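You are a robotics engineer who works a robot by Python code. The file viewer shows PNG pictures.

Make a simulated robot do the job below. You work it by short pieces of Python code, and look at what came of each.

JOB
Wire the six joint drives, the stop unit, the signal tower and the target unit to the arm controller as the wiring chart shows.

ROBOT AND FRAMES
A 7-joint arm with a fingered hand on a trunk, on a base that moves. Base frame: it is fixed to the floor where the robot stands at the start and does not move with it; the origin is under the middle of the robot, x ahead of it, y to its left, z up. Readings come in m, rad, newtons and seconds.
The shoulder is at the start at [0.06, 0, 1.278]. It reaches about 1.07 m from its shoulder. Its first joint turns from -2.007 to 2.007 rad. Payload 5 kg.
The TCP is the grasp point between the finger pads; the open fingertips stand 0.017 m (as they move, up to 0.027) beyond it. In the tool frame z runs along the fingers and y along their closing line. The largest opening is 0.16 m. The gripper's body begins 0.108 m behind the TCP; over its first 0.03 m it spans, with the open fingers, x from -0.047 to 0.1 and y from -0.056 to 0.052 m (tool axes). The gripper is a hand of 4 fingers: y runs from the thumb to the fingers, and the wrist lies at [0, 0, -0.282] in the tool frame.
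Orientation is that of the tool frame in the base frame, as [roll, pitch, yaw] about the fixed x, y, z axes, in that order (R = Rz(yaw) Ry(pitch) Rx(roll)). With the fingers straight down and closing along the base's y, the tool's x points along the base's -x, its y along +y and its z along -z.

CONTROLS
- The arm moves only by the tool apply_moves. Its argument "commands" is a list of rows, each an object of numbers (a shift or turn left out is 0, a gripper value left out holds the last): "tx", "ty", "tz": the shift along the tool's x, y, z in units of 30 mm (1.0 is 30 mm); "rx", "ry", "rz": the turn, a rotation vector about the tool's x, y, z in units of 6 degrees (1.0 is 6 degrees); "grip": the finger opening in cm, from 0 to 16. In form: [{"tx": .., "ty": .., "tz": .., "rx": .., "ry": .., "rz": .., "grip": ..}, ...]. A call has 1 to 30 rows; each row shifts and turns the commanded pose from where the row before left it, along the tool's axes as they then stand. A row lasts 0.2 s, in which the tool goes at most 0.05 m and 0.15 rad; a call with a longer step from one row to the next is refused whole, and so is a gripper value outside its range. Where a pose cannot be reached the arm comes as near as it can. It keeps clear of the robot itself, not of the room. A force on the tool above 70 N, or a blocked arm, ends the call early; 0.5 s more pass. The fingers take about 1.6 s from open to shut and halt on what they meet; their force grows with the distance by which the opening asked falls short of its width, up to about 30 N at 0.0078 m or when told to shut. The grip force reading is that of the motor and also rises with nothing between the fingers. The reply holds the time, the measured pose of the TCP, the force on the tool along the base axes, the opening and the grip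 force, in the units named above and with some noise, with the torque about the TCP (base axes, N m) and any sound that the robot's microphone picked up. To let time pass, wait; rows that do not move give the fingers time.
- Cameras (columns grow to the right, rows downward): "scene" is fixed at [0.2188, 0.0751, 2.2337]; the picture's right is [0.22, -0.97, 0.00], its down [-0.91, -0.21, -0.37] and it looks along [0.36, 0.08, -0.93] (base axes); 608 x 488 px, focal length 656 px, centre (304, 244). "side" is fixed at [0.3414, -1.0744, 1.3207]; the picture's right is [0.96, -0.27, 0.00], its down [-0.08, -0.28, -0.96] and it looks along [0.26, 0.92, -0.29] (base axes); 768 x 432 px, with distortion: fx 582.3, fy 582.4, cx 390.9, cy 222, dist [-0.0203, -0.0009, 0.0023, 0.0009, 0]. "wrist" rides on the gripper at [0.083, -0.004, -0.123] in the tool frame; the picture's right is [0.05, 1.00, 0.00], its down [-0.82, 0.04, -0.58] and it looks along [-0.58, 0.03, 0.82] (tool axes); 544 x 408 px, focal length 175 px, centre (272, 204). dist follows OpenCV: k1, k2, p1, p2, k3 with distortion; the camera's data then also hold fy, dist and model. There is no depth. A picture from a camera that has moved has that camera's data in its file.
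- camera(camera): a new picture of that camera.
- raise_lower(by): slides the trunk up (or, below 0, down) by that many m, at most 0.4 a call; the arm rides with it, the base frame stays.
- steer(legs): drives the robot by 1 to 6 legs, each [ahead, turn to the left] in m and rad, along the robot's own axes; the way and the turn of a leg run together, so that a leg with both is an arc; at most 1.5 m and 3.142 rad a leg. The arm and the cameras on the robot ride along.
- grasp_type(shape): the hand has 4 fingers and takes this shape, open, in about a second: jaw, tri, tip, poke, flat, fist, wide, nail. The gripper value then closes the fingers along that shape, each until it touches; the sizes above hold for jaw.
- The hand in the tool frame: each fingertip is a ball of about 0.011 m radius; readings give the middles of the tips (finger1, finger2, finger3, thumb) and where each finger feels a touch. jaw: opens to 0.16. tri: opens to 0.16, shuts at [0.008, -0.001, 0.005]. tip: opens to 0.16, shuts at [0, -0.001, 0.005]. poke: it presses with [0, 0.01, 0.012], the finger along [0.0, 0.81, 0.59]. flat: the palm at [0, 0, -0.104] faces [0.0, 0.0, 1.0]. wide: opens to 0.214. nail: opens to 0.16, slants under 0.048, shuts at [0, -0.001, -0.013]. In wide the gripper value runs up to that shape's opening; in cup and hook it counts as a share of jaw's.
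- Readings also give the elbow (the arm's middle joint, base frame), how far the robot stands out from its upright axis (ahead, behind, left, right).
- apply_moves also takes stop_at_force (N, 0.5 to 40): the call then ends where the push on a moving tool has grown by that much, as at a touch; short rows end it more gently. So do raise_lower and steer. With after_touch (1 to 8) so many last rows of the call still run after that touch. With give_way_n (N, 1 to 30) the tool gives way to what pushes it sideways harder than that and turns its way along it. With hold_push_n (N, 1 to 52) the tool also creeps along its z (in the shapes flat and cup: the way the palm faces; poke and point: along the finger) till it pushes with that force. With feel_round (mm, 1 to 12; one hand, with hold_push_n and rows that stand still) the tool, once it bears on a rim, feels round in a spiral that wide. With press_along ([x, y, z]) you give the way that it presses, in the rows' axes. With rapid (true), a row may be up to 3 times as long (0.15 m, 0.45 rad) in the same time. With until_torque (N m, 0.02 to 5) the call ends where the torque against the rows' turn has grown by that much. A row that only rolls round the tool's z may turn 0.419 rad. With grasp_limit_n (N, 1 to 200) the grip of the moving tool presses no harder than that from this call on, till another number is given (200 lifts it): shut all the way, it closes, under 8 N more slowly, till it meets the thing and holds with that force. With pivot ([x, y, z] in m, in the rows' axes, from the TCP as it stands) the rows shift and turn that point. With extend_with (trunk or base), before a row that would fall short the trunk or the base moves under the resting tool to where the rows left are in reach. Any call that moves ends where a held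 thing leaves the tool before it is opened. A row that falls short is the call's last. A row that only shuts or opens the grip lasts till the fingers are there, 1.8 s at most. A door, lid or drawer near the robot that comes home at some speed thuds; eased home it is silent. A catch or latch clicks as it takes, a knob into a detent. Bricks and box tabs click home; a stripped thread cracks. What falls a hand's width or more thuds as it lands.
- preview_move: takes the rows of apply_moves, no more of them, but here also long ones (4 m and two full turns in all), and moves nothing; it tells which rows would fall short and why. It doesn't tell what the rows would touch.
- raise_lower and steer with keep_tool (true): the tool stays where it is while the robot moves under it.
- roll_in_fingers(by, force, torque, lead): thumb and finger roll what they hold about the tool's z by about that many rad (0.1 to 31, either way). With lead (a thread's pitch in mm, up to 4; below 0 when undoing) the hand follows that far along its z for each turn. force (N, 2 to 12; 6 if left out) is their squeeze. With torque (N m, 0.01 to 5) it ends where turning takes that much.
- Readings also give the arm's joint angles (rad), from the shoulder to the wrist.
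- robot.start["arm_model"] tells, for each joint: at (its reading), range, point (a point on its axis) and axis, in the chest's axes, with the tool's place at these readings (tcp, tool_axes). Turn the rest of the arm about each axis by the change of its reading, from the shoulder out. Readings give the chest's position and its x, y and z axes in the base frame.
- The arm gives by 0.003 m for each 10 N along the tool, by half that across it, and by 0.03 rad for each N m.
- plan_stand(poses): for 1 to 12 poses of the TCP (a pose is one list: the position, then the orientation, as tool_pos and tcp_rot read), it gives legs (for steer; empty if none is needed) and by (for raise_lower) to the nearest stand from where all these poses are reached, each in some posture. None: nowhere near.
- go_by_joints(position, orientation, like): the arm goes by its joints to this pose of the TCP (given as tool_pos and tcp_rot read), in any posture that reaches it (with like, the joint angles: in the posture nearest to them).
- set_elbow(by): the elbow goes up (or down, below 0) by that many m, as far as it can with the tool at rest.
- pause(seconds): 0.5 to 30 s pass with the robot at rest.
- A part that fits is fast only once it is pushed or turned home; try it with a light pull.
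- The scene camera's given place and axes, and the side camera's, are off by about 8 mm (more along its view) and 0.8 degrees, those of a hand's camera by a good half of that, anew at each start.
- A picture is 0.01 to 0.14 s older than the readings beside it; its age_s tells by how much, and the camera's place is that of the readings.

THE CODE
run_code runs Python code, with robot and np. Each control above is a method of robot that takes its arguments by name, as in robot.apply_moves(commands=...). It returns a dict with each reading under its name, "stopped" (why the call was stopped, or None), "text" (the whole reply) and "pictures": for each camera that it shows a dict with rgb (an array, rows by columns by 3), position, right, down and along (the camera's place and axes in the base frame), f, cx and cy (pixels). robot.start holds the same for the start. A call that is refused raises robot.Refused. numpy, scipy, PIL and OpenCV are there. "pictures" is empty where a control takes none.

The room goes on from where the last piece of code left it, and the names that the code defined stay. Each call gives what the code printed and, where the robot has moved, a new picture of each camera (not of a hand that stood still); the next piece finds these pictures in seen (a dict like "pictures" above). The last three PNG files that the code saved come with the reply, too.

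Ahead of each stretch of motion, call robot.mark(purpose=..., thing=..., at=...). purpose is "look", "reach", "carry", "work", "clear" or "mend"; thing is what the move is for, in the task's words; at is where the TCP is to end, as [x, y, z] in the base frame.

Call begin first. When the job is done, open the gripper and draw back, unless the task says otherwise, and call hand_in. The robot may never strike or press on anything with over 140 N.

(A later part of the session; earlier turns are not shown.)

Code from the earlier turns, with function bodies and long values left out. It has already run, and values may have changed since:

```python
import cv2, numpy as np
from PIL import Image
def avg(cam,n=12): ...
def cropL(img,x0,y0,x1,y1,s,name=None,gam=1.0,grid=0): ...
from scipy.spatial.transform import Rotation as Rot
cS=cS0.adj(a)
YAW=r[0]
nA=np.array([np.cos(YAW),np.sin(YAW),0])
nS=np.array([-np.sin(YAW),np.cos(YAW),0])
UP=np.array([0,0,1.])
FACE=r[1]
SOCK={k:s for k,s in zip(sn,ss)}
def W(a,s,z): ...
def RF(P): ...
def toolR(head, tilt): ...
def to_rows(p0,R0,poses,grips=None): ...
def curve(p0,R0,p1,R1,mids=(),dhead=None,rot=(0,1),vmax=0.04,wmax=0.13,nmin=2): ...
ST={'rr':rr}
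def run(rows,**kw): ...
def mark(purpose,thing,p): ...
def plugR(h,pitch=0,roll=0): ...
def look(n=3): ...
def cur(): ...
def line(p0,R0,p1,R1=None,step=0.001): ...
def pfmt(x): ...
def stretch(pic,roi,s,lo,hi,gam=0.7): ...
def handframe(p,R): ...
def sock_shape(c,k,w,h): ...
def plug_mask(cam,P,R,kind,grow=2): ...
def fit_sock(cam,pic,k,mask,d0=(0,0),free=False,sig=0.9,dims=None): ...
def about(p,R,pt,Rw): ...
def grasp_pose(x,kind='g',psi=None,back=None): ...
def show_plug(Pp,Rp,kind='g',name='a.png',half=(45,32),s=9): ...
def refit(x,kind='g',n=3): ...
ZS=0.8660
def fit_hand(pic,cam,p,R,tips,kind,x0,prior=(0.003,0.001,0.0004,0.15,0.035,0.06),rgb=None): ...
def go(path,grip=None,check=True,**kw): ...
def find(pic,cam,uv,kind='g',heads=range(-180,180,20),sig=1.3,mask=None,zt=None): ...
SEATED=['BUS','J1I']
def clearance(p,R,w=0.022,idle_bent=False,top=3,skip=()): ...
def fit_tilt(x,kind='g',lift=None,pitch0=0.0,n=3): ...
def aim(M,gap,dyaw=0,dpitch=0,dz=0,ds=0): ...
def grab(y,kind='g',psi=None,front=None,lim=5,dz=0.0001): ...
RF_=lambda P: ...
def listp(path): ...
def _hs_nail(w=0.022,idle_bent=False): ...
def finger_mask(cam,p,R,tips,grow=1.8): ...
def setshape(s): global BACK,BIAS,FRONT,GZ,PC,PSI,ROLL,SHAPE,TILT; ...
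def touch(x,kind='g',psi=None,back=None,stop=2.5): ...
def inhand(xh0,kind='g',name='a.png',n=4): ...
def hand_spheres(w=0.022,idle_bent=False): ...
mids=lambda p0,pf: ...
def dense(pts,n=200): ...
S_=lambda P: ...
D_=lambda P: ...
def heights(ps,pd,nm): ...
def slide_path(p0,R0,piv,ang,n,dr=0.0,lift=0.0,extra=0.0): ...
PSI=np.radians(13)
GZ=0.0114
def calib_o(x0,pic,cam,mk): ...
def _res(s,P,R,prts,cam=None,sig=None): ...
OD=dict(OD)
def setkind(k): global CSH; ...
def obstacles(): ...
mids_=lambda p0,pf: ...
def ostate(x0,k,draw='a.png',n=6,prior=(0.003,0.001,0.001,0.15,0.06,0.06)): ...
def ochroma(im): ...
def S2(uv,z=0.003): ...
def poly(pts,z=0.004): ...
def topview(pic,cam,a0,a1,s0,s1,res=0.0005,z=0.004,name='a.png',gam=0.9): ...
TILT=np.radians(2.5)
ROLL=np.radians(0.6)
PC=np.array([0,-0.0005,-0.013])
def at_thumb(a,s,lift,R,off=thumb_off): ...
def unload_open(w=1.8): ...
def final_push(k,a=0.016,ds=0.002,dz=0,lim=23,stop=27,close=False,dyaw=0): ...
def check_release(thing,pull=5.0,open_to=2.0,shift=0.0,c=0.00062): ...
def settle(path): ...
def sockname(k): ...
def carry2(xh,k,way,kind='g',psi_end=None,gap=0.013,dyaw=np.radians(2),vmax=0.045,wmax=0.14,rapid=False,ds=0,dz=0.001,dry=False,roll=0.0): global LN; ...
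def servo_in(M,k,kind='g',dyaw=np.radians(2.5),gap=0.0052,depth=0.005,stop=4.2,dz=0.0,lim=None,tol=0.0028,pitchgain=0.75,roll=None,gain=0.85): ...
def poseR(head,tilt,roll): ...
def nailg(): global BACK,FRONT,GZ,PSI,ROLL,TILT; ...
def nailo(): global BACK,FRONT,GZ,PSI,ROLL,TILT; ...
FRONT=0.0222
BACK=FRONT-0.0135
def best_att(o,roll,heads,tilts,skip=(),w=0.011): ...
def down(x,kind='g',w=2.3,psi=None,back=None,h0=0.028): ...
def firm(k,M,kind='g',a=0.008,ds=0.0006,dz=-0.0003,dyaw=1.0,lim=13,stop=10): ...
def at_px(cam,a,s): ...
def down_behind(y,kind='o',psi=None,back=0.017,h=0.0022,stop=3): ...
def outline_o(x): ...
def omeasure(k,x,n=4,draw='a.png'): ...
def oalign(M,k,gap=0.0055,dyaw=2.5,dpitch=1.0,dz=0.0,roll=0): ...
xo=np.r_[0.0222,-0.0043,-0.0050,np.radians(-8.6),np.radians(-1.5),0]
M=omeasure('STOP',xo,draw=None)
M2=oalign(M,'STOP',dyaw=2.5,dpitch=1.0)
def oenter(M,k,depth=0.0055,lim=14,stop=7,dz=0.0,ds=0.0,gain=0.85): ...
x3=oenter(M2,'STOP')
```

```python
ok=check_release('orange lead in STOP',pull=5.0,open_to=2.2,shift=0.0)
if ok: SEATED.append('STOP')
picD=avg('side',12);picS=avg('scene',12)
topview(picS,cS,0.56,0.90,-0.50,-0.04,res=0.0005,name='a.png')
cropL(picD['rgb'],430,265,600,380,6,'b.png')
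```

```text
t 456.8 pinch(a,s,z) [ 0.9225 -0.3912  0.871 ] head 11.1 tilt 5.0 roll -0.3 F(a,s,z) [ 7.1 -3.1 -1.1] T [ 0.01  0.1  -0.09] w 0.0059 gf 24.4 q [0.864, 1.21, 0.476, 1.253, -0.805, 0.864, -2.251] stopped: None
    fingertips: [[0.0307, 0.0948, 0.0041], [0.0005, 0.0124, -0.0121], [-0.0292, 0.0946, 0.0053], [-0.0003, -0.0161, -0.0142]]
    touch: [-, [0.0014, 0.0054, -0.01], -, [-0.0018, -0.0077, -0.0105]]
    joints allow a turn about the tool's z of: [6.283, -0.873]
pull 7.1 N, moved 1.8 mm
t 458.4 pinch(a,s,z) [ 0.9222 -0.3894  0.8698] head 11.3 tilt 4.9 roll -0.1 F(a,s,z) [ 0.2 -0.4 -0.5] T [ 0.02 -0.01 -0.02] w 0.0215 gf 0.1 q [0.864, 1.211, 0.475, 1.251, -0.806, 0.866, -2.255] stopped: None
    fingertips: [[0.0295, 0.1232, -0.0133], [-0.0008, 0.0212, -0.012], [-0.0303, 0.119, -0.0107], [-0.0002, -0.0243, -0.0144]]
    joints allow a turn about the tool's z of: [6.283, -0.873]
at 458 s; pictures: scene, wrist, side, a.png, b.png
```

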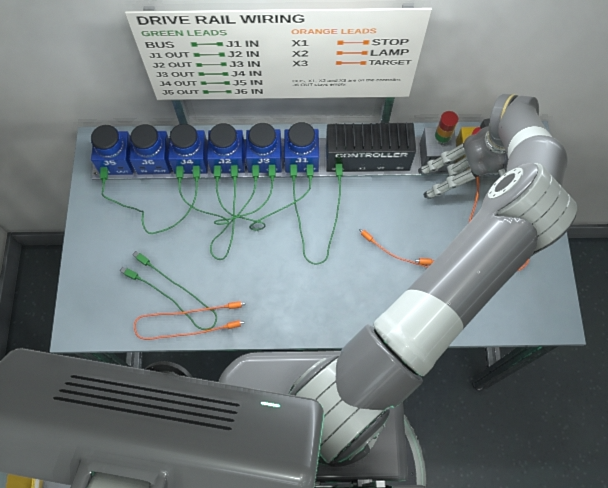

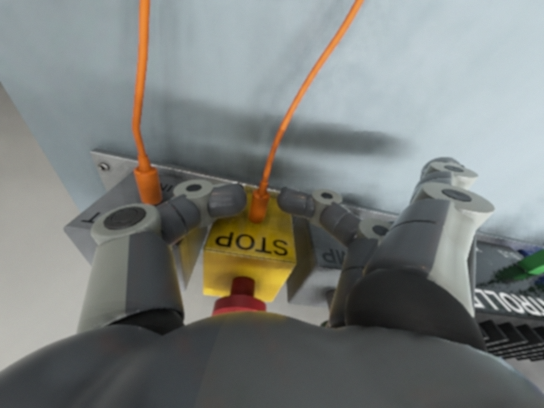

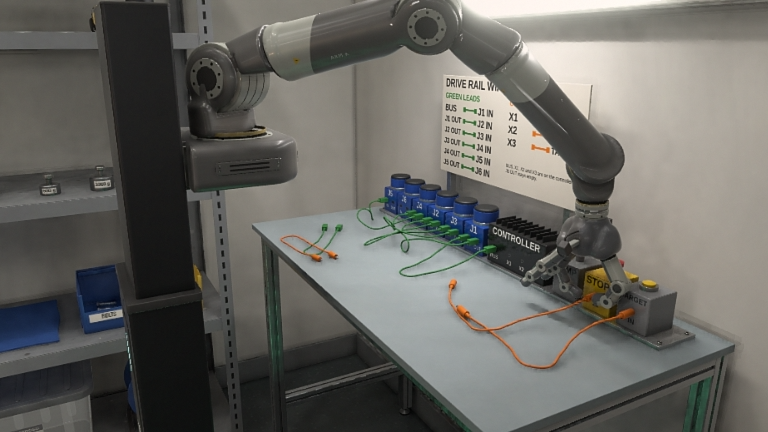

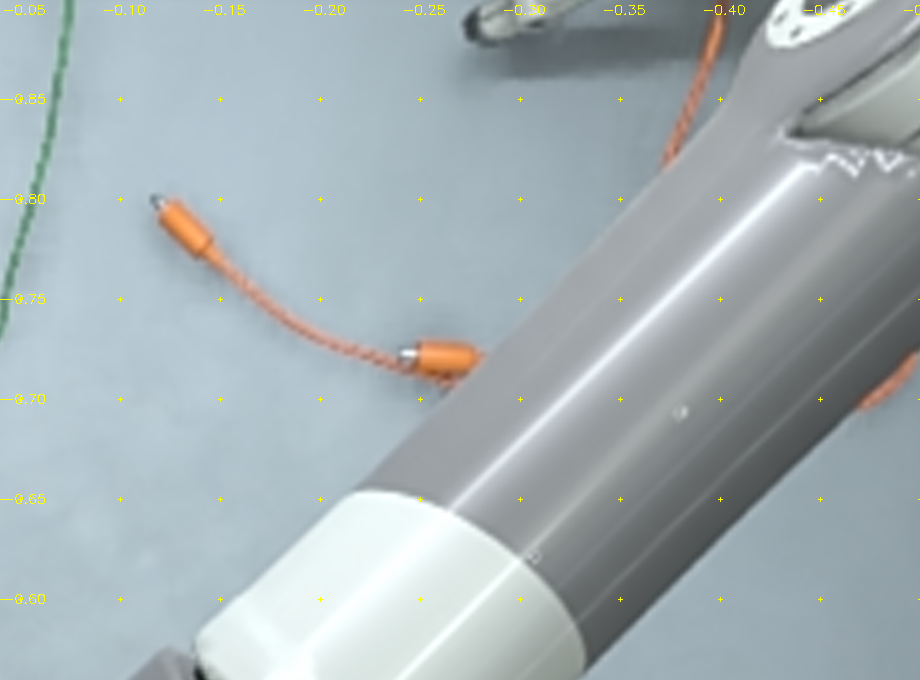

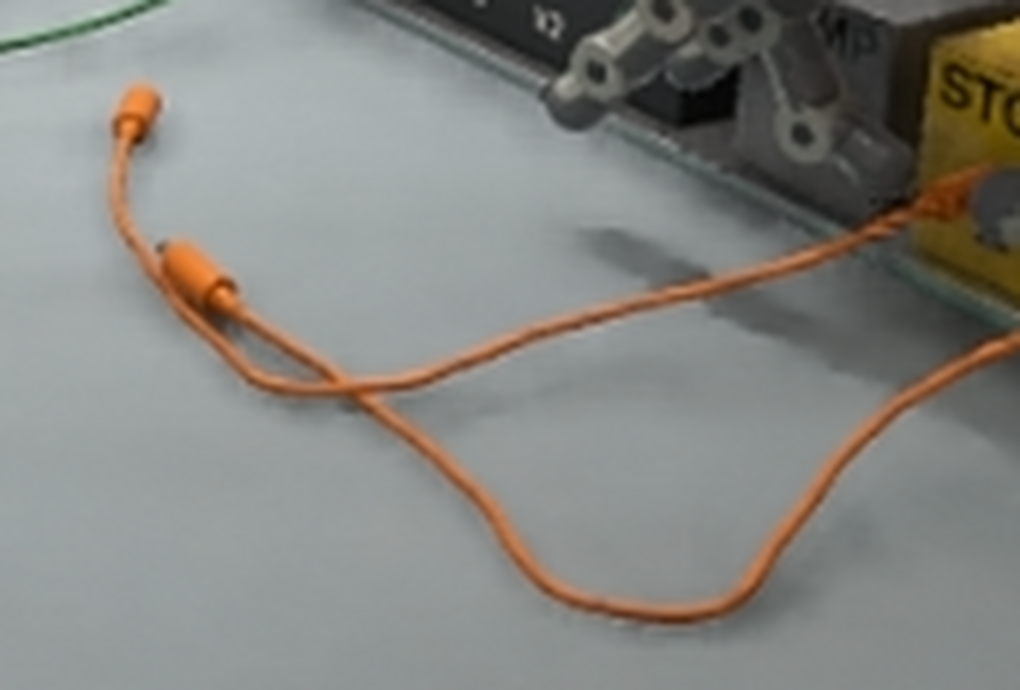

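```python
def att_for(k,head,tilt,roll,front=0.0215):
    R=toolR(YAW+np.radians(head),np.radians(tilt));o=W(FACE-front,SOCK[k],ZS+0.005);p=o-R@PC
    return about(p,R,W(FACE,SOCK[k],ZS),Rot.from_rotvec(nA*np.radians(roll)).as_matrix())
S0=list(SEATED)
for k,extra in (('X1',[]),('X2',['X1']),('LAMP',['X1','X2']),('X3',['X1','X2','LAMP']),('LAMP',['X1','X2','X3'])):
    SEATED[:]=S0+extra;out=[]
    for roll in (0,4,8,12,15,18,22):
        row=[]
        for tilt in (5,8,11,15,20):
            best=max((clearance(*att_for(k,h,tilt,roll),w=0.007,idle_bent=True,top=1)[0]+(h,) for h in range(4,17)))
            row.append('%5.1f %-10s %-9s h%-2d'%(best[0],best[1],best[2][:9],best[3]))
        print(k,'roll',roll,' | '.join(row))
    print()
SEATED[:]=S0
```

```text
X1 roll 0  -3.9 thumbk2    controlle h11 |  -2.2 thumbk2    controlle h11 |  -1.7 thumbk2    controlle h12 |  -1.2 idle_front J1        h12 |  -1.4 thumbk1    controlle h13
X1 roll 4  -3.9 thumbk2    controlle h11 |  -2.2 thumbk2    controlle h11 |  -1.7 thumbk2    controlle h12 |  -1.3 idle_front J1        h12 |  -1.4 thumbk1    controlle h13
X1 roll 8  -3.9 thumbk2    controlle h11 |  -2.2 thumbk2    controlle h11 |  -1.7 thumbk2    controlle h12 |  -1.1 idle_front J1        h12 |  -1.4 thumbk1    controlle h13
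X1 roll 12  -3.9 thumbk2    controlle h11 |  -2.2 thumbk2    controlle h11 |  -1.5 idle_front J1        h11 |  -0.9 thumbk1    controlle h12 |  -0.9 idle_front J1        h12
X1 roll 15  -3.6 idle_front controlle h10 |  -1.8 idle_front J1        h10 |  -1.0 idle_front J1        h11 |  -0.9 thumbk1    controlle h12 |  -0.6 thumbk1    controlle h12
X1 roll 18  -3.6 idle_front controlle h10 |  -1.8 idle_front controlle h10 |  -0.6 thumbk2    controlle h11 |  -0.3 idle_front J1        h11 |  -0.1 idle_front J1        h11
X1 roll 22  -3.4 palm       controlle h10 |  -2.2 thumbk2    controlle h11 |  -0.6 thumbk2    controlle h11 |  -0.5 idle_front controlle h11 |  -0.6 thumbk1    controlle h12

X2 roll 0 -11.8 idle_front plug BUS  h6  | -11.7 idle_front plug BUS  h6  | -11.8 idle_front controlle h6  | -12.4 idle_front plug BUS  h7  | -11.6 idle_front controlle h7 
X2 roll 4 -11.4 idle_front plug BUS  h6  | -11.2 idle_front controlle h6  | -11.7 idle_front plug BUS  h7  | -11.0 idle_front plug BUS  h7  | -11.1 idle_front plug BUS  h8 
X2 roll 8 -10.6 idle_front plug BUS  h6  | -11.2 idle_front controlle h6  | -10.3 idle_front plug BUS  h16 |  -7.9 idle_front plug BUS  h16 |  -5.0 idle_front plug BUS  h16
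X2 roll 12  -6.7 idle_front plug BUS  h15 |  -5.1 thumbk2    controlle h15 |  -3.4 idle_front plug BUS  h14 |  -1.7 thumbk1    controlle h13 |  -1.4 thumbk1    controlle h13
X2 roll 15  -2.6 thumbk2    controlle h11 |  -2.2 thumbk2    controlle h12 |  -1.5 idle_front controlle h12 |  -1.7 thumbk1    controlle h13 |  -1.4 thumbk1    controlle h13
X2 roll 18  -2.6 thumbk2    controlle h11 |  -2.2 thumbk2    controlle h12 |  -1.5 idle_front controlle h12 |  -1.7 thumbk1    controlle h13 |  -1.4 thumbk1    controlle h13
X2 roll 22  -3.5 palm       controlle h11 |  -2.2 thumbk2    controlle h12 |  -1.5 idle_front controlle h12 |  -1.7 thumbk1    controlle h13 |  -1.4 thumbk1    controlle h13

LAMP roll 0 -21.2 box        tower     h16 | -15.1 box        tower     h16 |  -8.8 box        tower     h16 |  -0.7 box        tower     h13 |  -0.1 thumbk1    LAMP      h14
LAMP roll 4 -21.2 box        tower     h16 | -15.1 box        tower     h16 |  -8.8 box        tower     h16 |  -0.7 box        tower     h13 |   0.2 thumbk1    LAMP      h14
LAMP roll 8 -21.2 box        tower     h16 | -15.1 box        tower     h16 |  -8.8 box        tower     h16 |  -0.7 box        tower     h13 |   0.1 thumbk1    STOP      h14
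LAMP roll 12 -20.1 box        tower     h4  | -15.0 box        tower     h4  |  -8.8 box        tower     h16 |  -0.6 thumbk2    STOP      h13 |  -0.2 thumbk1    STOP      h14
LAMP roll 15 -13.8 box        tower     h4  | -11.3 box        tower     h6  |  -6.7 idle_front controlle h9  |  -0.6 thumbk2    STOP      h13 |  -0.3 thumbk1    STOP      h14
LAMP roll 18  -9.7 box        tower     h7  |  -7.3 box        tower     h9  |  -3.1 box        tower     h12 |  -0.6 thumbk2    STOP      h13 |  -0.4 thumbk1    STOP      h14
LAMP roll 22  -3.6 idle_front controlle h10 |  -2.6 idle_front controlle h11 |  -1.7 thumbk2    STOP      h12 |  -1.9 thumb      plug STOP h14 |  -2.9 thumb      plug STOP h16

X3 roll 0  -9.3 idle_front plug X1   h16 |  -8.6 idle_front plug X1   h16 |  -8.5 idle_front plug X1   h16 |  -8.2 idle_front plug X1   h16 |  -7.5 idle_front plug X1   h16
X3 roll 4  -8.0 idle_front plug X1   h14 |  -7.8 idle_front plug X1   h16 |  -7.4 idle_front plug X1   h16 |  -6.6 idle_front plug X1   h16 |  -6.0 idle_front plug X1   h16
X3 roll 8  -7.1 thumbk2    LAMP      h14 |  -6.3 idle_front plug X1   h14 |  -5.7 idle_front plug X1   h15 |  -5.1 idle_front plug X1   h16 |  -3.3 idle_front plug X1   h16
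X3 roll 12  -5.1 idle_front plug X1   h12 |  -4.0 idle_front plug X1   h12 |  -2.6 idle_front plug X1   h12 |  -0.6 thumbk2    LAMP      h13 |   0.5 idle_front controlle h14
X3 roll 15  -3.6 idle_front controlle h10 |  -2.6 idle_front controlle h11 |  -1.7 thumbk2    LAMP      h12 |  -0.6 thumbk2    LAMP      h13 |   0.5 idle_front controlle h14
X3 roll 18  -3.6 idle_front controlle h10 |  -2.6 idle_front controlle h11 |  -1.7 thumbk2    LAMP      h12 |  -0.6 thumbk2    LAMP      h13 |   0.5 idle_front controlle h14
X3 roll 22  -3.6 idle_front controlle h10 |  -2.6 idle_front controlle h11 |  -1.7 thumbk2    LAMP      h12 |  -0.6 thumbk2    LAMP      h13 |   0.5 idle_front controlle h14

LAMP roll 0 -21.2 box        tower     h16 | -15.1 box        tower     h16 | -10.7 idle_front plug X3   h16 |  -9.7 idle_front plug X3   h16 |  -9.7 idle_front plug X3   h16
LAMP roll 4 -21.2 box        tower     h16 | -15.1 box        tower     h16 |  -8.9 idle_front plug X3   h16 |  -8.8 idle_front plug X3   h16 |  -7.6 idle_front plug X3   h16
LAMP roll 8 -21.2 box        tower     h16 | -15.1 box        tower     h16 |  -8.8 box        tower     h16 |  -6.9 idle_front plug X3   h16 |  -4.5 idle_front plug X3   h16
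LAMP roll 12 -20.1 box        tower     h4  | -15.0 box        tower     h4  |  -8.8 box        tower     h16 |  -1.0 idle_front plug X3   h13 |  -0.2 thumbk1    STOP      h14
LAMP roll 15 -13.8 box        tower     h4  | -11.3 box        tower     h6  |  -6.7 idle_front controlle h9  |  -0.6 thumbk2    STOP      h13 |  -0.3 thumbk1    STOP      h14
LAMP roll 18  -9.7 box        tower     h7  |  -7.3 box        tower     h9  |  -3.1 box        tower     h12 |  -0.6 thumbk2    STOP      h13 |  -0.4 thumbk1    STOP      h14
LAMP roll 22  -3.6 idle_front controlle h10 |  -2.6 idle_front controlle h11 |  -1.7 thumbk2    STOP      h12 |  -1.9 thumb      plug STOP h14 |  -2.9 thumb      plug STOP h16
at 458 s; pictures: none, as the robot has not moved
```

```python
def nailo6(t=6.0):
    global GZ,TILT,ROLL,FRONT,BACK,PSI
    setshape('nail');setkind('o');TILT=np.radians(t);GZ=0.0111+0.0067*np.sin(TILT);ROLL=np.radians(0.9);FRONT=0.0230;BACK=FRONT-0.0135;PSI=np.radians(12)
nailo6()
xB1=find(picS,cS,at_px(cS,0.786,-0.133),'o',heads=(45,))
pg,Rg=grasp_pose(xB1,'o');p0,R0=cur();pt=pg+UP*0.03
path=curve(p0,R0,pt,Rg,mids=[p0+UP*0.06-nA*0.045,p0+UP*0.07-nA*0.12+nS*0.05,pt+UP*0.07-nS*0.03],rot=(0.2,0.95),vmax=0.042)
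listp(path);print([clearance(*q,w=0.022,top=1) for q in path[:6]]);print(robot.preview_move(commands=to_rows(p0,R0,path))['text'])
mark('reach','orange lead for X1',pg)
rr=go(path,grip=2.3)
xB1,_=refit(xB1,'o');y,xh=fit_tilt(xB1,'o');show_plug(*ST['plug'],'o','a.png',half=(60,32),s=7)
```

```text
found [ 0.7846 -0.133 ] head 44.9 err 0.47
[[ 0.91  -0.389  0.883 11.203]
 [ 0.886 -0.379  0.904 11.203]
 [ 0.858 -0.358  0.918 17.332]
 [ 0.834 -0.326  0.925 24.687]
 [ 0.815 -0.289  0.926 31.424]
 [ 0.8   -0.25   0.922 37.749]
 [ 0.789 -0.211  0.913 44.033]
 [ 0.781 -0.174  0.896 50.724]
 [ 0.778 -0.148  0.876 56.621]
 [ 0.778 -0.14   0.862 56.866]]
[[(7.5, 'thumb', 'plug STOP')], [(30.2, 'thumb', 'relief STOP')], [(53.0, 'thumbk1', 'relief STOP')], [(72.1, 'thumbk1', 'relief STOP')], [(95.2, 'thumbk1', 'LAMP')], [(104.6, 'thumbk2', 'LAMP')]]
every row is in reach
fingertips at the last pose, as now bent (base frame): [[0.663, 0.058, 0.862], [0.769, 0.052, 0.861], [0.686, 0.113, 0.864], [0.811, 0.037, 0.863]]
t 461.5 pinch(a,s,z) [ 0.7769 -0.1415  0.8619] head 56.8 tilt 6.2 roll 0.9 F(a,s,z) [0.7 0.7 0.5] T [ 0.01 -0.03 -0.04] w 0.0219 gf 0.0 q [0.747, 0.932, 0.468, 2.065, -1.023, 0.38, -2.208] stopped: None
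    fingertips: [[0.0304, 0.1245, -0.0156], [-0.0008, 0.0212, -0.012], [-0.0298, 0.1247, -0.0148], [-0.0002, -0.0243, -0.0144]]
    joints allow a turn about the tool's z of: [6.283, -0.873]
plug [ 0.7836 -0.1339] head 44.8 err 1.44 front rel pinch [ 24.2  -4.2 -34.9]
plug [ 0.7838 -0.1338  0.8203] head 44.9 pitch -0.4 roll 0.0 | rel. hand yaw -11.8 along 24.8 across 0.9 up -34.9 err 0.53
at 462 s; pictures: scene, wrist, side, a.png
```

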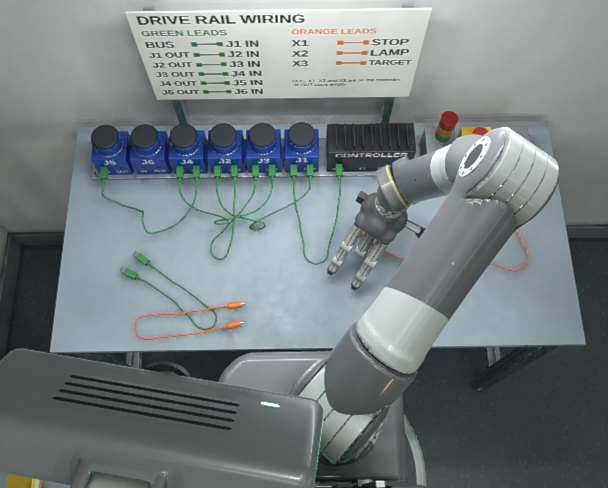

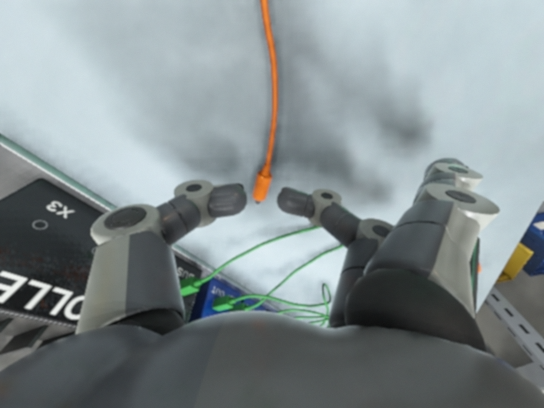

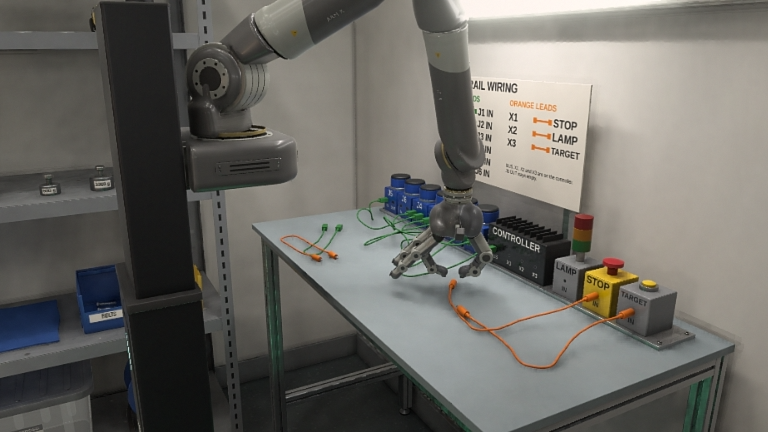

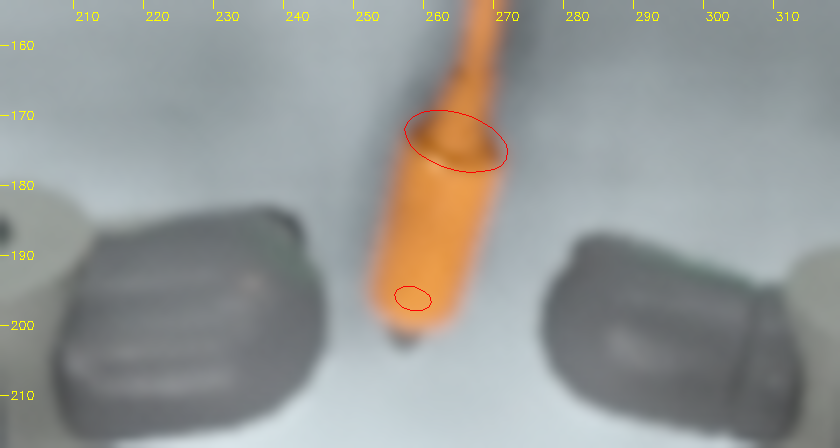

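```python
y[3]=0
pg,Rg=grasp_pose(y,'o');p0,R0=cur();rr=go(curve(p0,R0,pg+UP*0.004,Rg,vmax=0.012))
xh0=grab(y,'o',lim=5)
xh=inhand(xh0,'o');picG=ST['pic'];print(xh0)
```

```text
t 462.8 pinch(a,s,z) [ 0.7778 -0.1385  0.8355] head 57.1 tilt 6.0 roll 0.9 F(a,s,z) [-0.1 -0.4 -0.4] T [ 0.01  0.01 -0.02] w 0.0219 gf 0.0 q [0.691, 0.984, 0.41, 2.037, -1.049, 0.328, -2.154] stopped: None
    fingertips: [[0.0304, 0.1245, -0.0156], [-0.0008, 0.0212, -0.012], [-0.0298, 0.1247, -0.0148], [-0.0002, -0.0243, -0.0144]]
    joints allow a turn about the tool's z of: [6.283, -0.873]
t 464.8 pinch(a,s,z) [ 0.7784 -0.1418  0.8319] head 57.1 tilt 6.0 roll 0.8 F(a,s,z) [-0.2  0.1  1.7] T [-0.03  0.02  0.03] w 0.0232 gf 0.0 q [0.689, 0.991, 0.405, 2.03, -1.052, 0.325, -2.152] stopped: stopped in row 7: the force on the tool changed by as much as was asked; the commanded pose now lies on the row's line, as far along as the tool got
    fingertips: [[0.0304, 0.1245, -0.0156], [-0.0001, 0.0221, -0.0116], [-0.0298, 0.1247, -0.0148], [-0.0002, -0.0243, -0.0144]]
    touch: [-, -, -, [0.0078, -0.0153, -0.0026]]
    joints allow a turn about the tool's z of: [6.283, -0.873]
    stopped in row 7: the force on the tool changed by as much as was asked; the commanded pose now lies on the row's line, as far along as the tool got
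plug [ 0.7836 -0.1339  0.8208] head 44.6 pitch -0.7 roll 0.0 | rel. hand yaw -12.4 along 23.4 across 1.1 up -4.8 err 0.96
t 466.4 pinch(a,s,z) [ 0.7768 -0.14    0.8336] head 56.4 tilt 5.7 roll 1.7 F(a,s,z) [-1.   0.7  2.7] T [ 0.09  0.3  -0.08] w 0.0088 gf 5.0 q [0.695, 0.993, 0.415, 2.026, -1.044, 0.349, -2.162] stopped: None
    mean force: [-0.42, -0.02, 0.86]
    fingertips: [[0.0297, 0.1166, -0.0082], [0.0002, 0.0144, -0.0119], [-0.0301, 0.1124, -0.0044], [0.0004, -0.019, -0.0139]]
    touch: [[0.0313, 0.1167, -0.0008], [0.0008, 0.0048, -0.0096], -, [-0.0002, -0.0084, -0.0102]]
    joints allow a turn about the tool's z of: [6.283, -1.047]
in hand fwd 23.2 left -4.0 up -5.0 mm, yaw -6.9 pitch -0.9 roll 0.0 tip [33.2 -5.2 -5.2] err 0.83
[ 0.0227 -0.0038 -0.0048 -0.1676 -0.0091  0.    ]
at 466 s; pictures: scene, wrist, side, a.png
```

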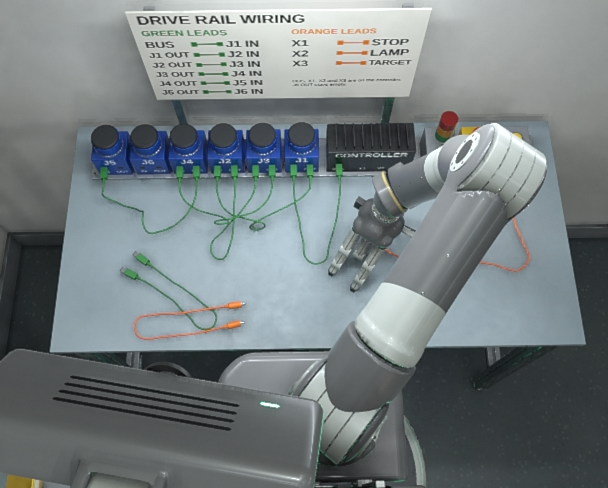

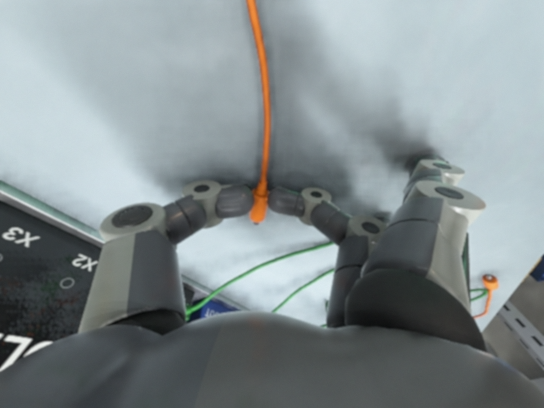

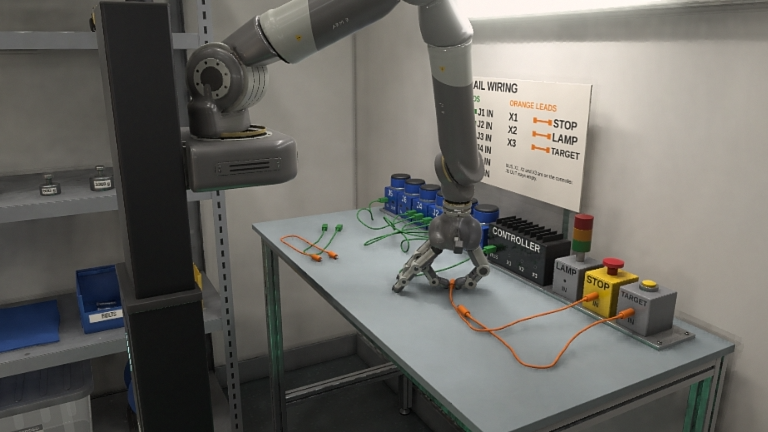

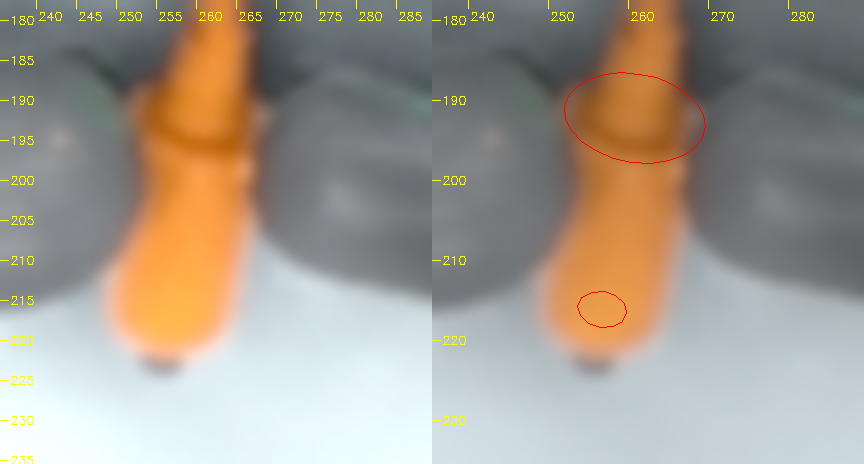

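```python
xo=np.r_[0.0231,-0.0040,-0.0050,np.radians(-7.0),np.radians(-0.8),0]
way=[(0.766,-0.149,0.895,54),(0.757,-0.160,0.970,44),(0.790,-0.150,1.005,30),(0.850,-0.133,0.965,16),(0.882,-0.128,0.900,None)]
path=carry2(xo,'X1',way,'o',gap=0.011,dyaw=np.radians(2.8),dz=0.001,vmax=0.036,roll=15,dry=True)
print([clearance(*q,w=0.009,idle_bent=0.8,top=1) for q in path[-6:]])
```

```text
15 rows, clearance (10.8, 'idle_front', 'plug J1O')
[[ 0.774 -0.142  0.847 56.33 ]
 [ 0.77  -0.146  0.874 55.119]
 [ 0.763 -0.151  0.907 52.907]
 [ 0.757 -0.157  0.94  48.75 ]
 [ 0.758 -0.16   0.974 42.817]
 [ 0.772 -0.156  0.998 35.26 ]
 [ 0.797 -0.148  1.004 27.681]
 [ 0.826 -0.139  0.99  20.511]
 [ 0.849 -0.133  0.966 15.497]
 [ 0.866 -0.129  0.937 11.903]
 [ 0.88  -0.128  0.905  9.388]
 [ 0.894 -0.129  0.882  9.615]
 [ 0.901 -0.129  0.873 10.028]
 [ 0.903 -0.129  0.871 10.133]
 [ 0.903 -0.129  0.871 10.133]]
every row is in reach
fingertips at the last pose, as now bent (base frame): [[0.835, 0.181, 0.892], [0.903, 0.1, 0.874], [0.892, 0.2, 0.896], [0.916, 0.07, 0.868]]
[[(54.6, 'thumbk2', 'controller')], [(41.7, 'idle_front', 'plug J1O')], [(18.8, 'idle_front', 'plug J1O')], [(12.2, 'idle_front', 'plug J1O')], [(10.8, 'idle_front', 'plug J1O')], [(10.8, 'idle_front', 'plug J1O')]]
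at 466 s; pictures: scene, wrist, side
```

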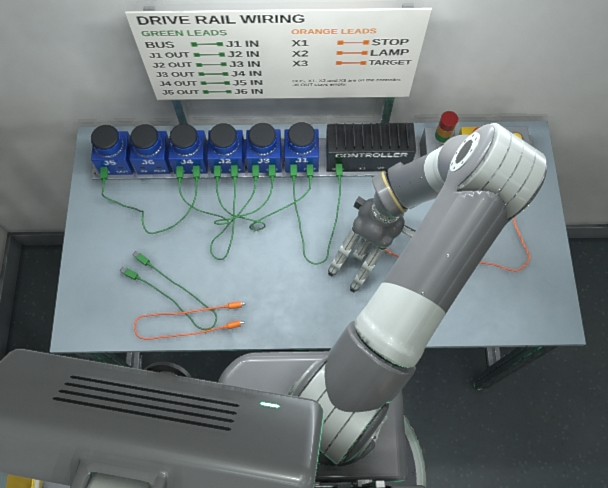

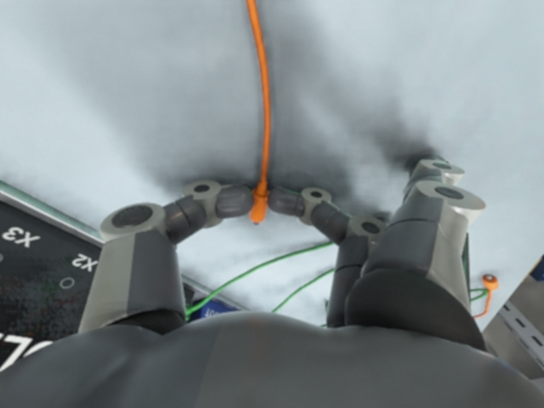

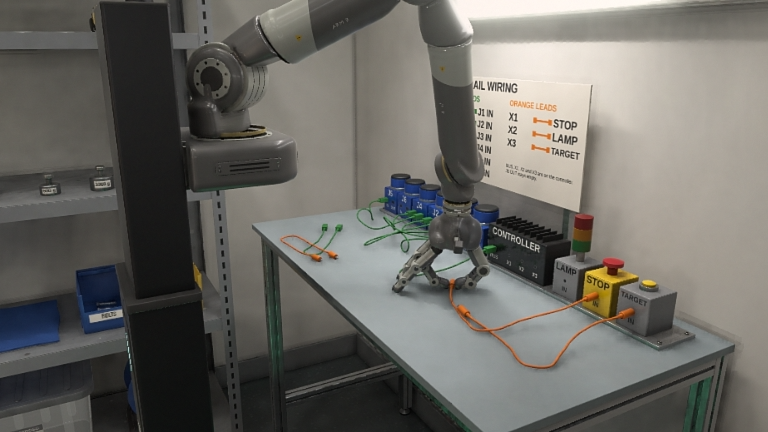

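```python
M=carry2(xo,'X1',way,'o',gap=0.011,dyaw=np.radians(2.8),dz=0.001,vmax=0.032,roll=15)
M=omeasure('X1',xo)
roi=np.array([240,180,275,242]);Image.fromarray(np.hstack([stretch(picG,roi,12,15,230),stretch(ST['pic'],roi,12,15,230)])).save('b.png')
```

```text
16 rows, clearance (10.8, 'idle_front', 'plug J1O')
t 470.1 pinch(a,s,z) [ 0.9032 -0.1294  0.8708] head 10.3 tilt 10.1 roll 14.6 F(a,s,z) [ 0.9 -0.3 -0.3] T [-0.02 -0.03  0.04] w 0.0083 gf 4.8 q [0.775, 1.1, 0.593, 1.7, -0.625, 0.56, -1.908] stopped: None
    fingertips: [[0.0296, 0.0998, 0.002], [0.0004, 0.0133, -0.012], [-0.0299, 0.0999, 0.0015], [-0.0001, -0.0176, -0.0141]]
    touch: [-, [0.0009, 0.0048, -0.0095], -, [0.0, -0.0075, -0.0099]]
    joints allow a turn about the tool's z of: [6.283, -1.396]
hand fwd 23.4 left -3.3 up -4.4 mm, yaw -4.7 pitch 0.4 roll 0.0 tip [33.4 -4.1 -4.3] 0.68
sock d [ 0.49 -0.03] +- [0.05 0.06] 0.81 | socket - tip (a,s,z) mm [10.42 -0.56 -2.39] plug yaw 4.5 pitch 2.9 roll 14.7 idle gap 19.7 thumb gap 28.8
free fit fwd 23.4 left -3.3 up -4.4 mm, yaw -4.8 pitch 0.6 roll -0.0 0.67
sock d [ 0.51 -0.01] +- [0.05 0.06] 0.78 | socket - tip mm [10.59  0.34 -1.29] plug yaw 2.6 pitch 1.2 [(10.3, 'idle_front', 'plug J1O'), (15.6, 'idle_front', 'relief J1O')]
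at 470 s; pictures: scene, wrist, side, a.png, b.png
```

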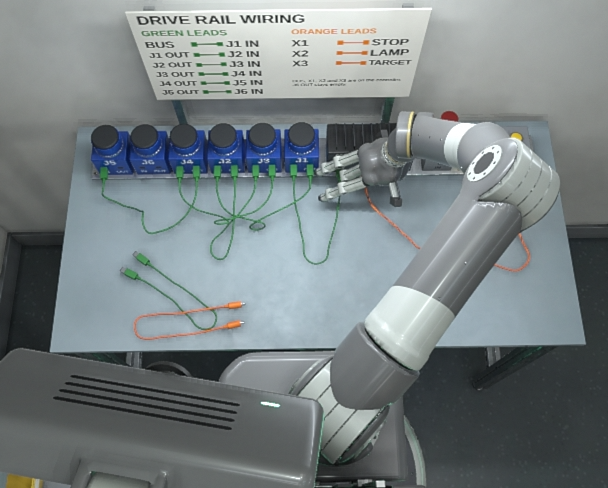

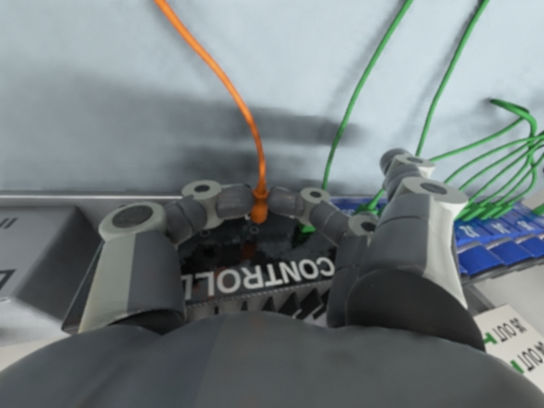

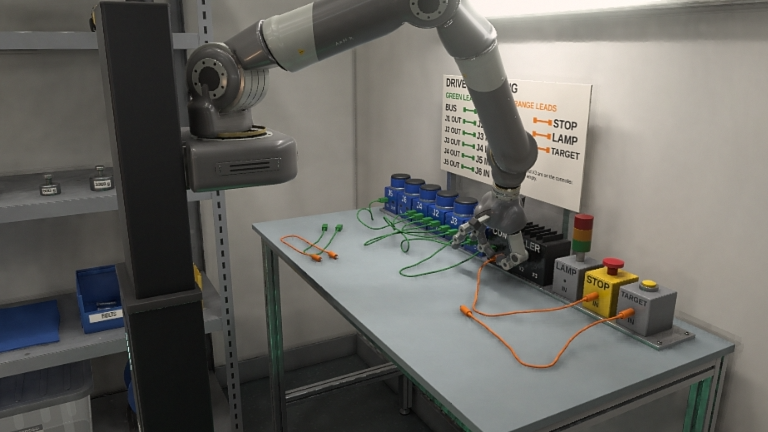

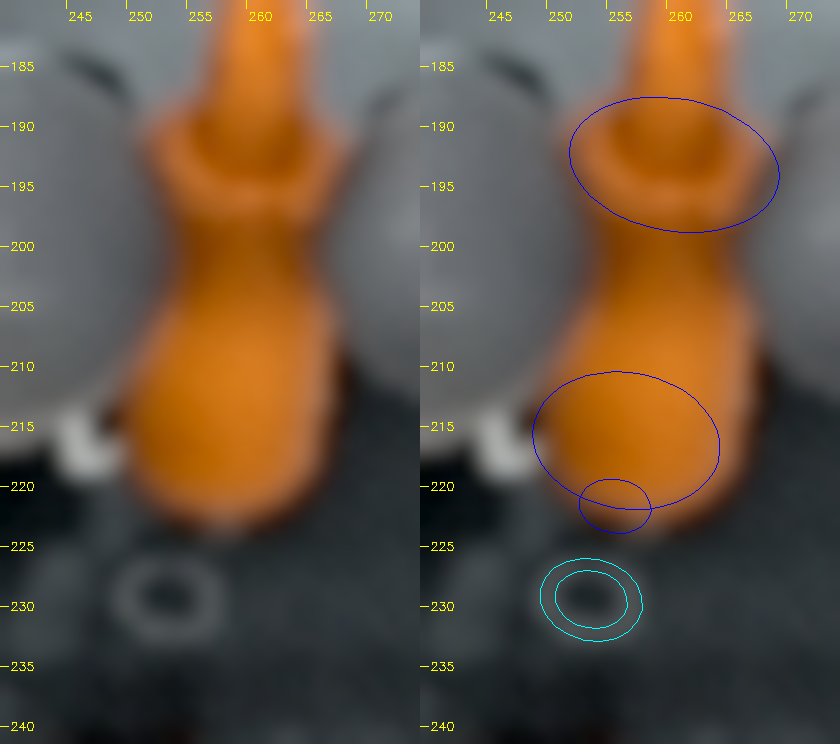

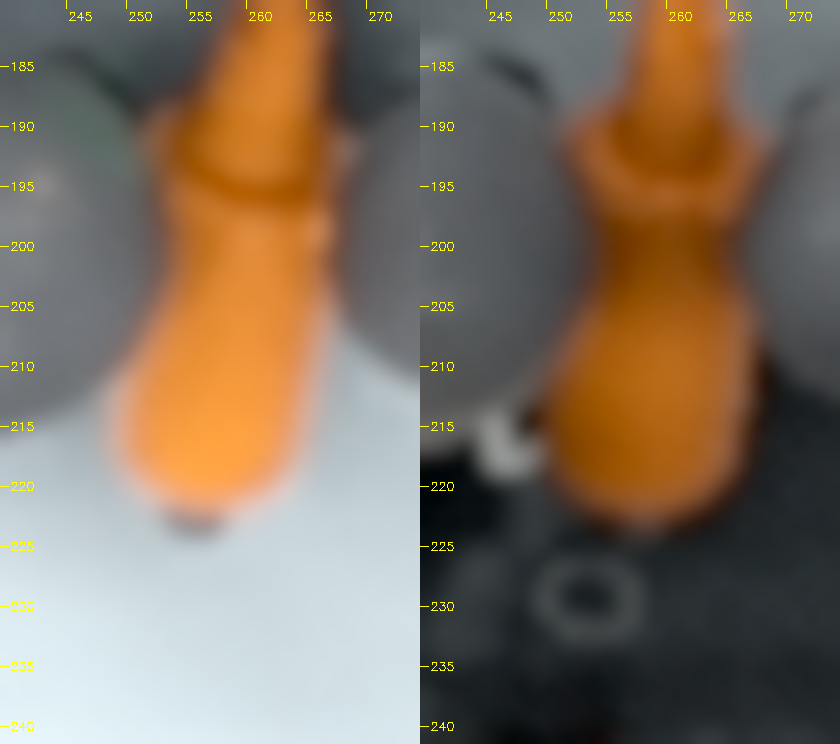

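```python
xo=np.r_[0.0233,-0.0033,-0.0046,np.radians(-4.8),np.radians(0.2),0]
M=omeasure('X1',xo,draw=None)
M2=oalign(M,'X1',gap=0.0065,dyaw=3.5,dpitch=1.0,roll=15)
```

```text
free fit fwd 23.4 left -3.4 up -4.4 mm, yaw -4.9 pitch 0.5 roll 0.0 0.64
sock d [ 0.48 -0.03] +- [0.05 0.06] 0.78 | socket - tip mm [10.55 -0.61 -2.15] plug yaw 4.5 pitch 2.7 [(10.3, 'idle_front', 'plug J1O'), (15.6, 'idle_front', 'relief J1O')]
t 470.9 pinch(a,s,z) [ 0.9073 -0.1293  0.8696] head 8.5 tilt 9.1 roll 14.8 F(a,s,z) [ 0.2 -1.   0.6] T [ 0.01 -0.03  0.02] w 0.0083 gf 4.8 q [0.759, 1.108, 0.586, 1.676, -0.618, 0.585, -1.894] stopped: None
    fingertips: [[0.0296, 0.0998, 0.002], [0.0004, 0.0133, -0.012], [-0.0299, 0.0999, 0.0015], [-0.0001, -0.0176, -0.0141]]
    touch: [-, [0.0012, 0.0056, -0.0096], -, [0.0, -0.0074, -0.01]]
    joints allow a turn about the tool's z of: [6.283, -1.396]
free fit fwd 23.4 left -3.2 up -5.2 mm, yaw -4.3 pitch -1.7 roll -0.0 0.99
sock d [-0.03  0.03] +- [0.09 0.12] 0.89 | socket - tip mm [ 5.89 -0.32 -0.67] plug yaw 3.1 pitch 1.7 [(9.8, 'idle_front', 'plug J1O'), (11.9, 'idle_front', 'J1')]
at 471 s; pictures: scene, wrist, side, a.png
```

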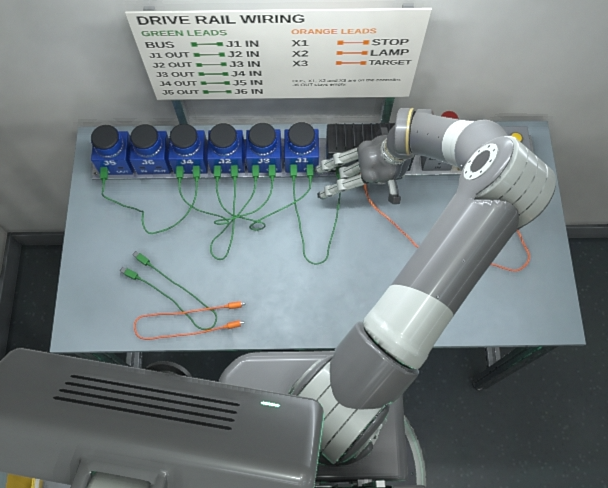

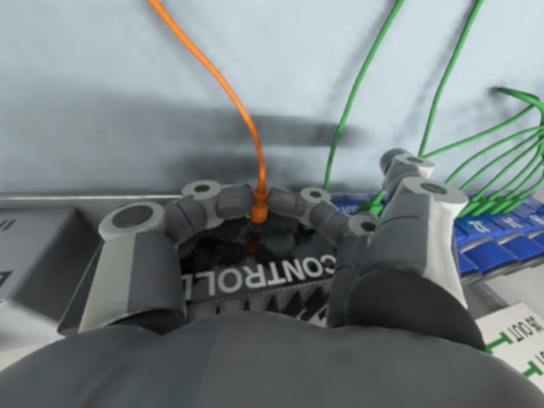

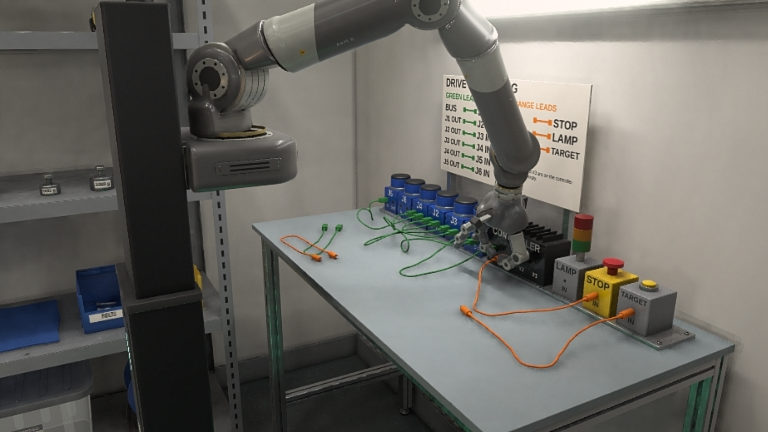

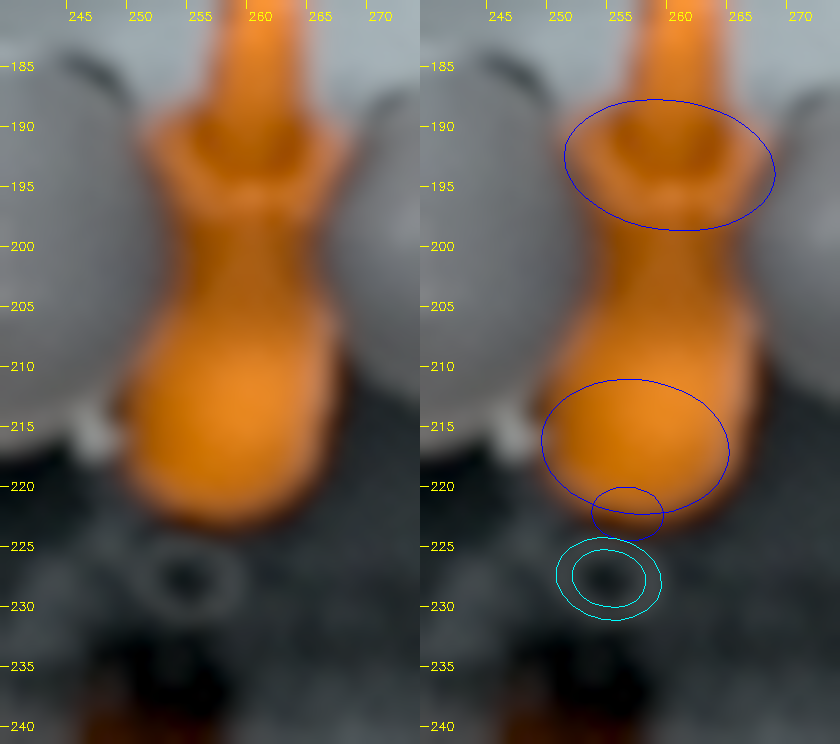

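```python
x3=oenter(M2,'X1',dz=0.0003,ds=-0.0002)
```

```text
t 472.6 pinch(a,s,z) [ 0.9178 -0.129   0.8689] head 8.5 tilt 9.0 roll 14.9 F(a,s,z) [-5.5 -1.5  0.2] T [-0.01 -0.06 -0.07] w 0.0067 gf 13.6 q [0.747, 1.122, 0.588, 1.641, -0.62, 0.607, -1.901] stopped: None
    fingertips: [[0.03, 0.0953, 0.004], [-0.0003, 0.0118, -0.0126], [-0.0299, 0.0957, 0.0043], [0.0007, -0.0172, -0.0134]]
    touch: [-, [0.0007, 0.0055, -0.0102], -, [-0.0013, -0.0077, -0.0106]]
    joints allow a turn about the tool's z of: [6.283, -1.396]
fwd 22.2 left -3.4 up -4.1 mm, yaw -5.1 pitch -0.6 roll -0.0 err 1.17 | tip depth 2.4 ds -0.5 dz 0.0 world yaw 2.8 pitch 0.7 [(2.4, 'idle_front', 'J1'), (3.8, 'idle_front', 'controller'), (9.6, 'idle_front', 'plug J1O')]
at 473 s; pictures: scene, wrist, side, b.png
```

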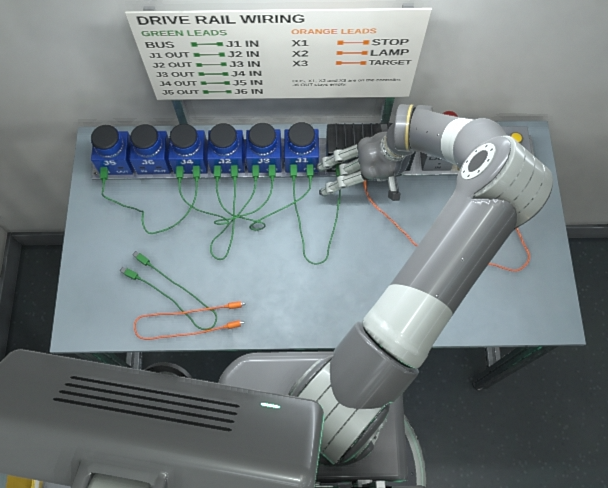

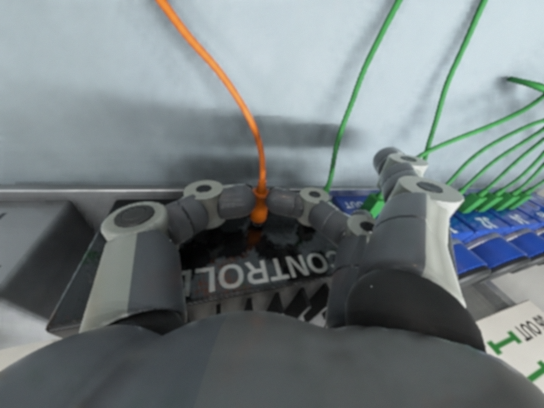

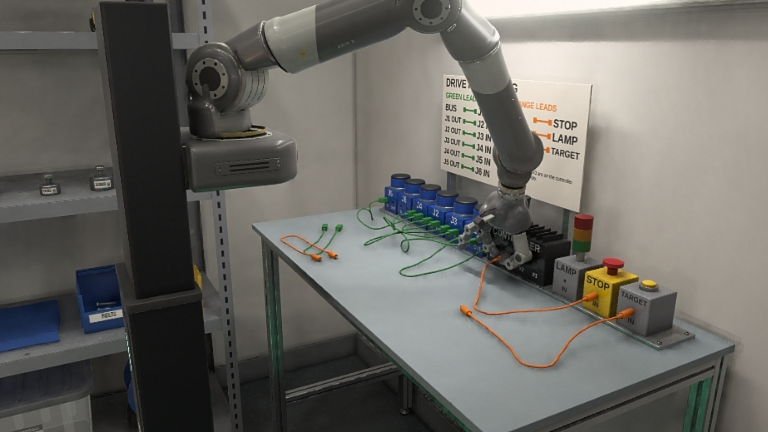

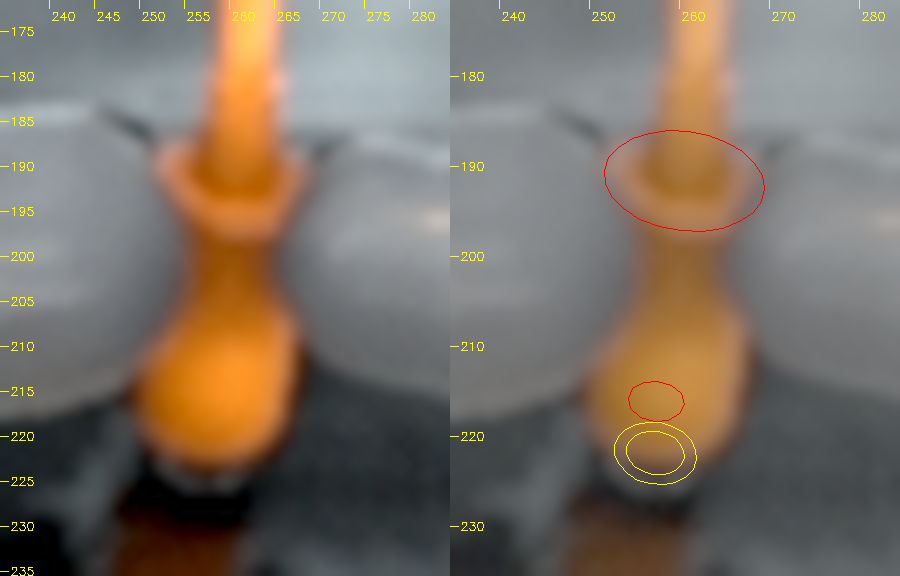

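```python
rr=final_push('X1',a=0.012,ds=0.0005,dz=0.0,lim=24,stop=14,dyaw=2.0)
x4=ostate(x3,'X1',draw='b.png',n=3)
```

```text
t 474.8 pinch(a,s,z) [ 0.9195 -0.13    0.8677] head 10.3 tilt 9.3 roll 15.0 F(a,s,z) [-5.9 -2.6  2.1] T [-0.02 -0.04 -0.08] w 0.006 gf 24.3 q [0.756, 1.136, 0.6, 1.621, -0.63, 0.63, -1.943] stopped: stopped in row 9: the force on the tool changed by as much as was asked; the commanded pose now lies on the row's line, as far along as the tool got
    fingertips: [[0.03, 0.0953, 0.004], [0.0001, 0.0115, -0.0128], [-0.0299, 0.0957, 0.0043], [0.0, -0.016, -0.0153]]
    touch: [-, [0.0011, 0.0049, -0.0113], -, [-0.0008, -0.0079, -0.0109]]
    joints allow a turn about the tool's z of: [6.283, -1.222]
    stopped in row 9: the force on the tool changed by as much as was asked; the commanded pose now lies on the row's line, as far along as the tool got
heard None
fwd 21.9 left -3.4 up -2.8 mm, yaw -6.1 pitch 0.7 roll -0.0 err 1.08 | tip depth 4.0 ds -1.0 dz 0.3 world yaw 3.3 pitch 2.0 [(3.9, 'idle_front', 'J1'), (4.2, 'idle_front', 'controller'), (9.6, 'idle_front', 'plug J1O')]
at 475 s; pictures: scene, wrist, side, b.png
```

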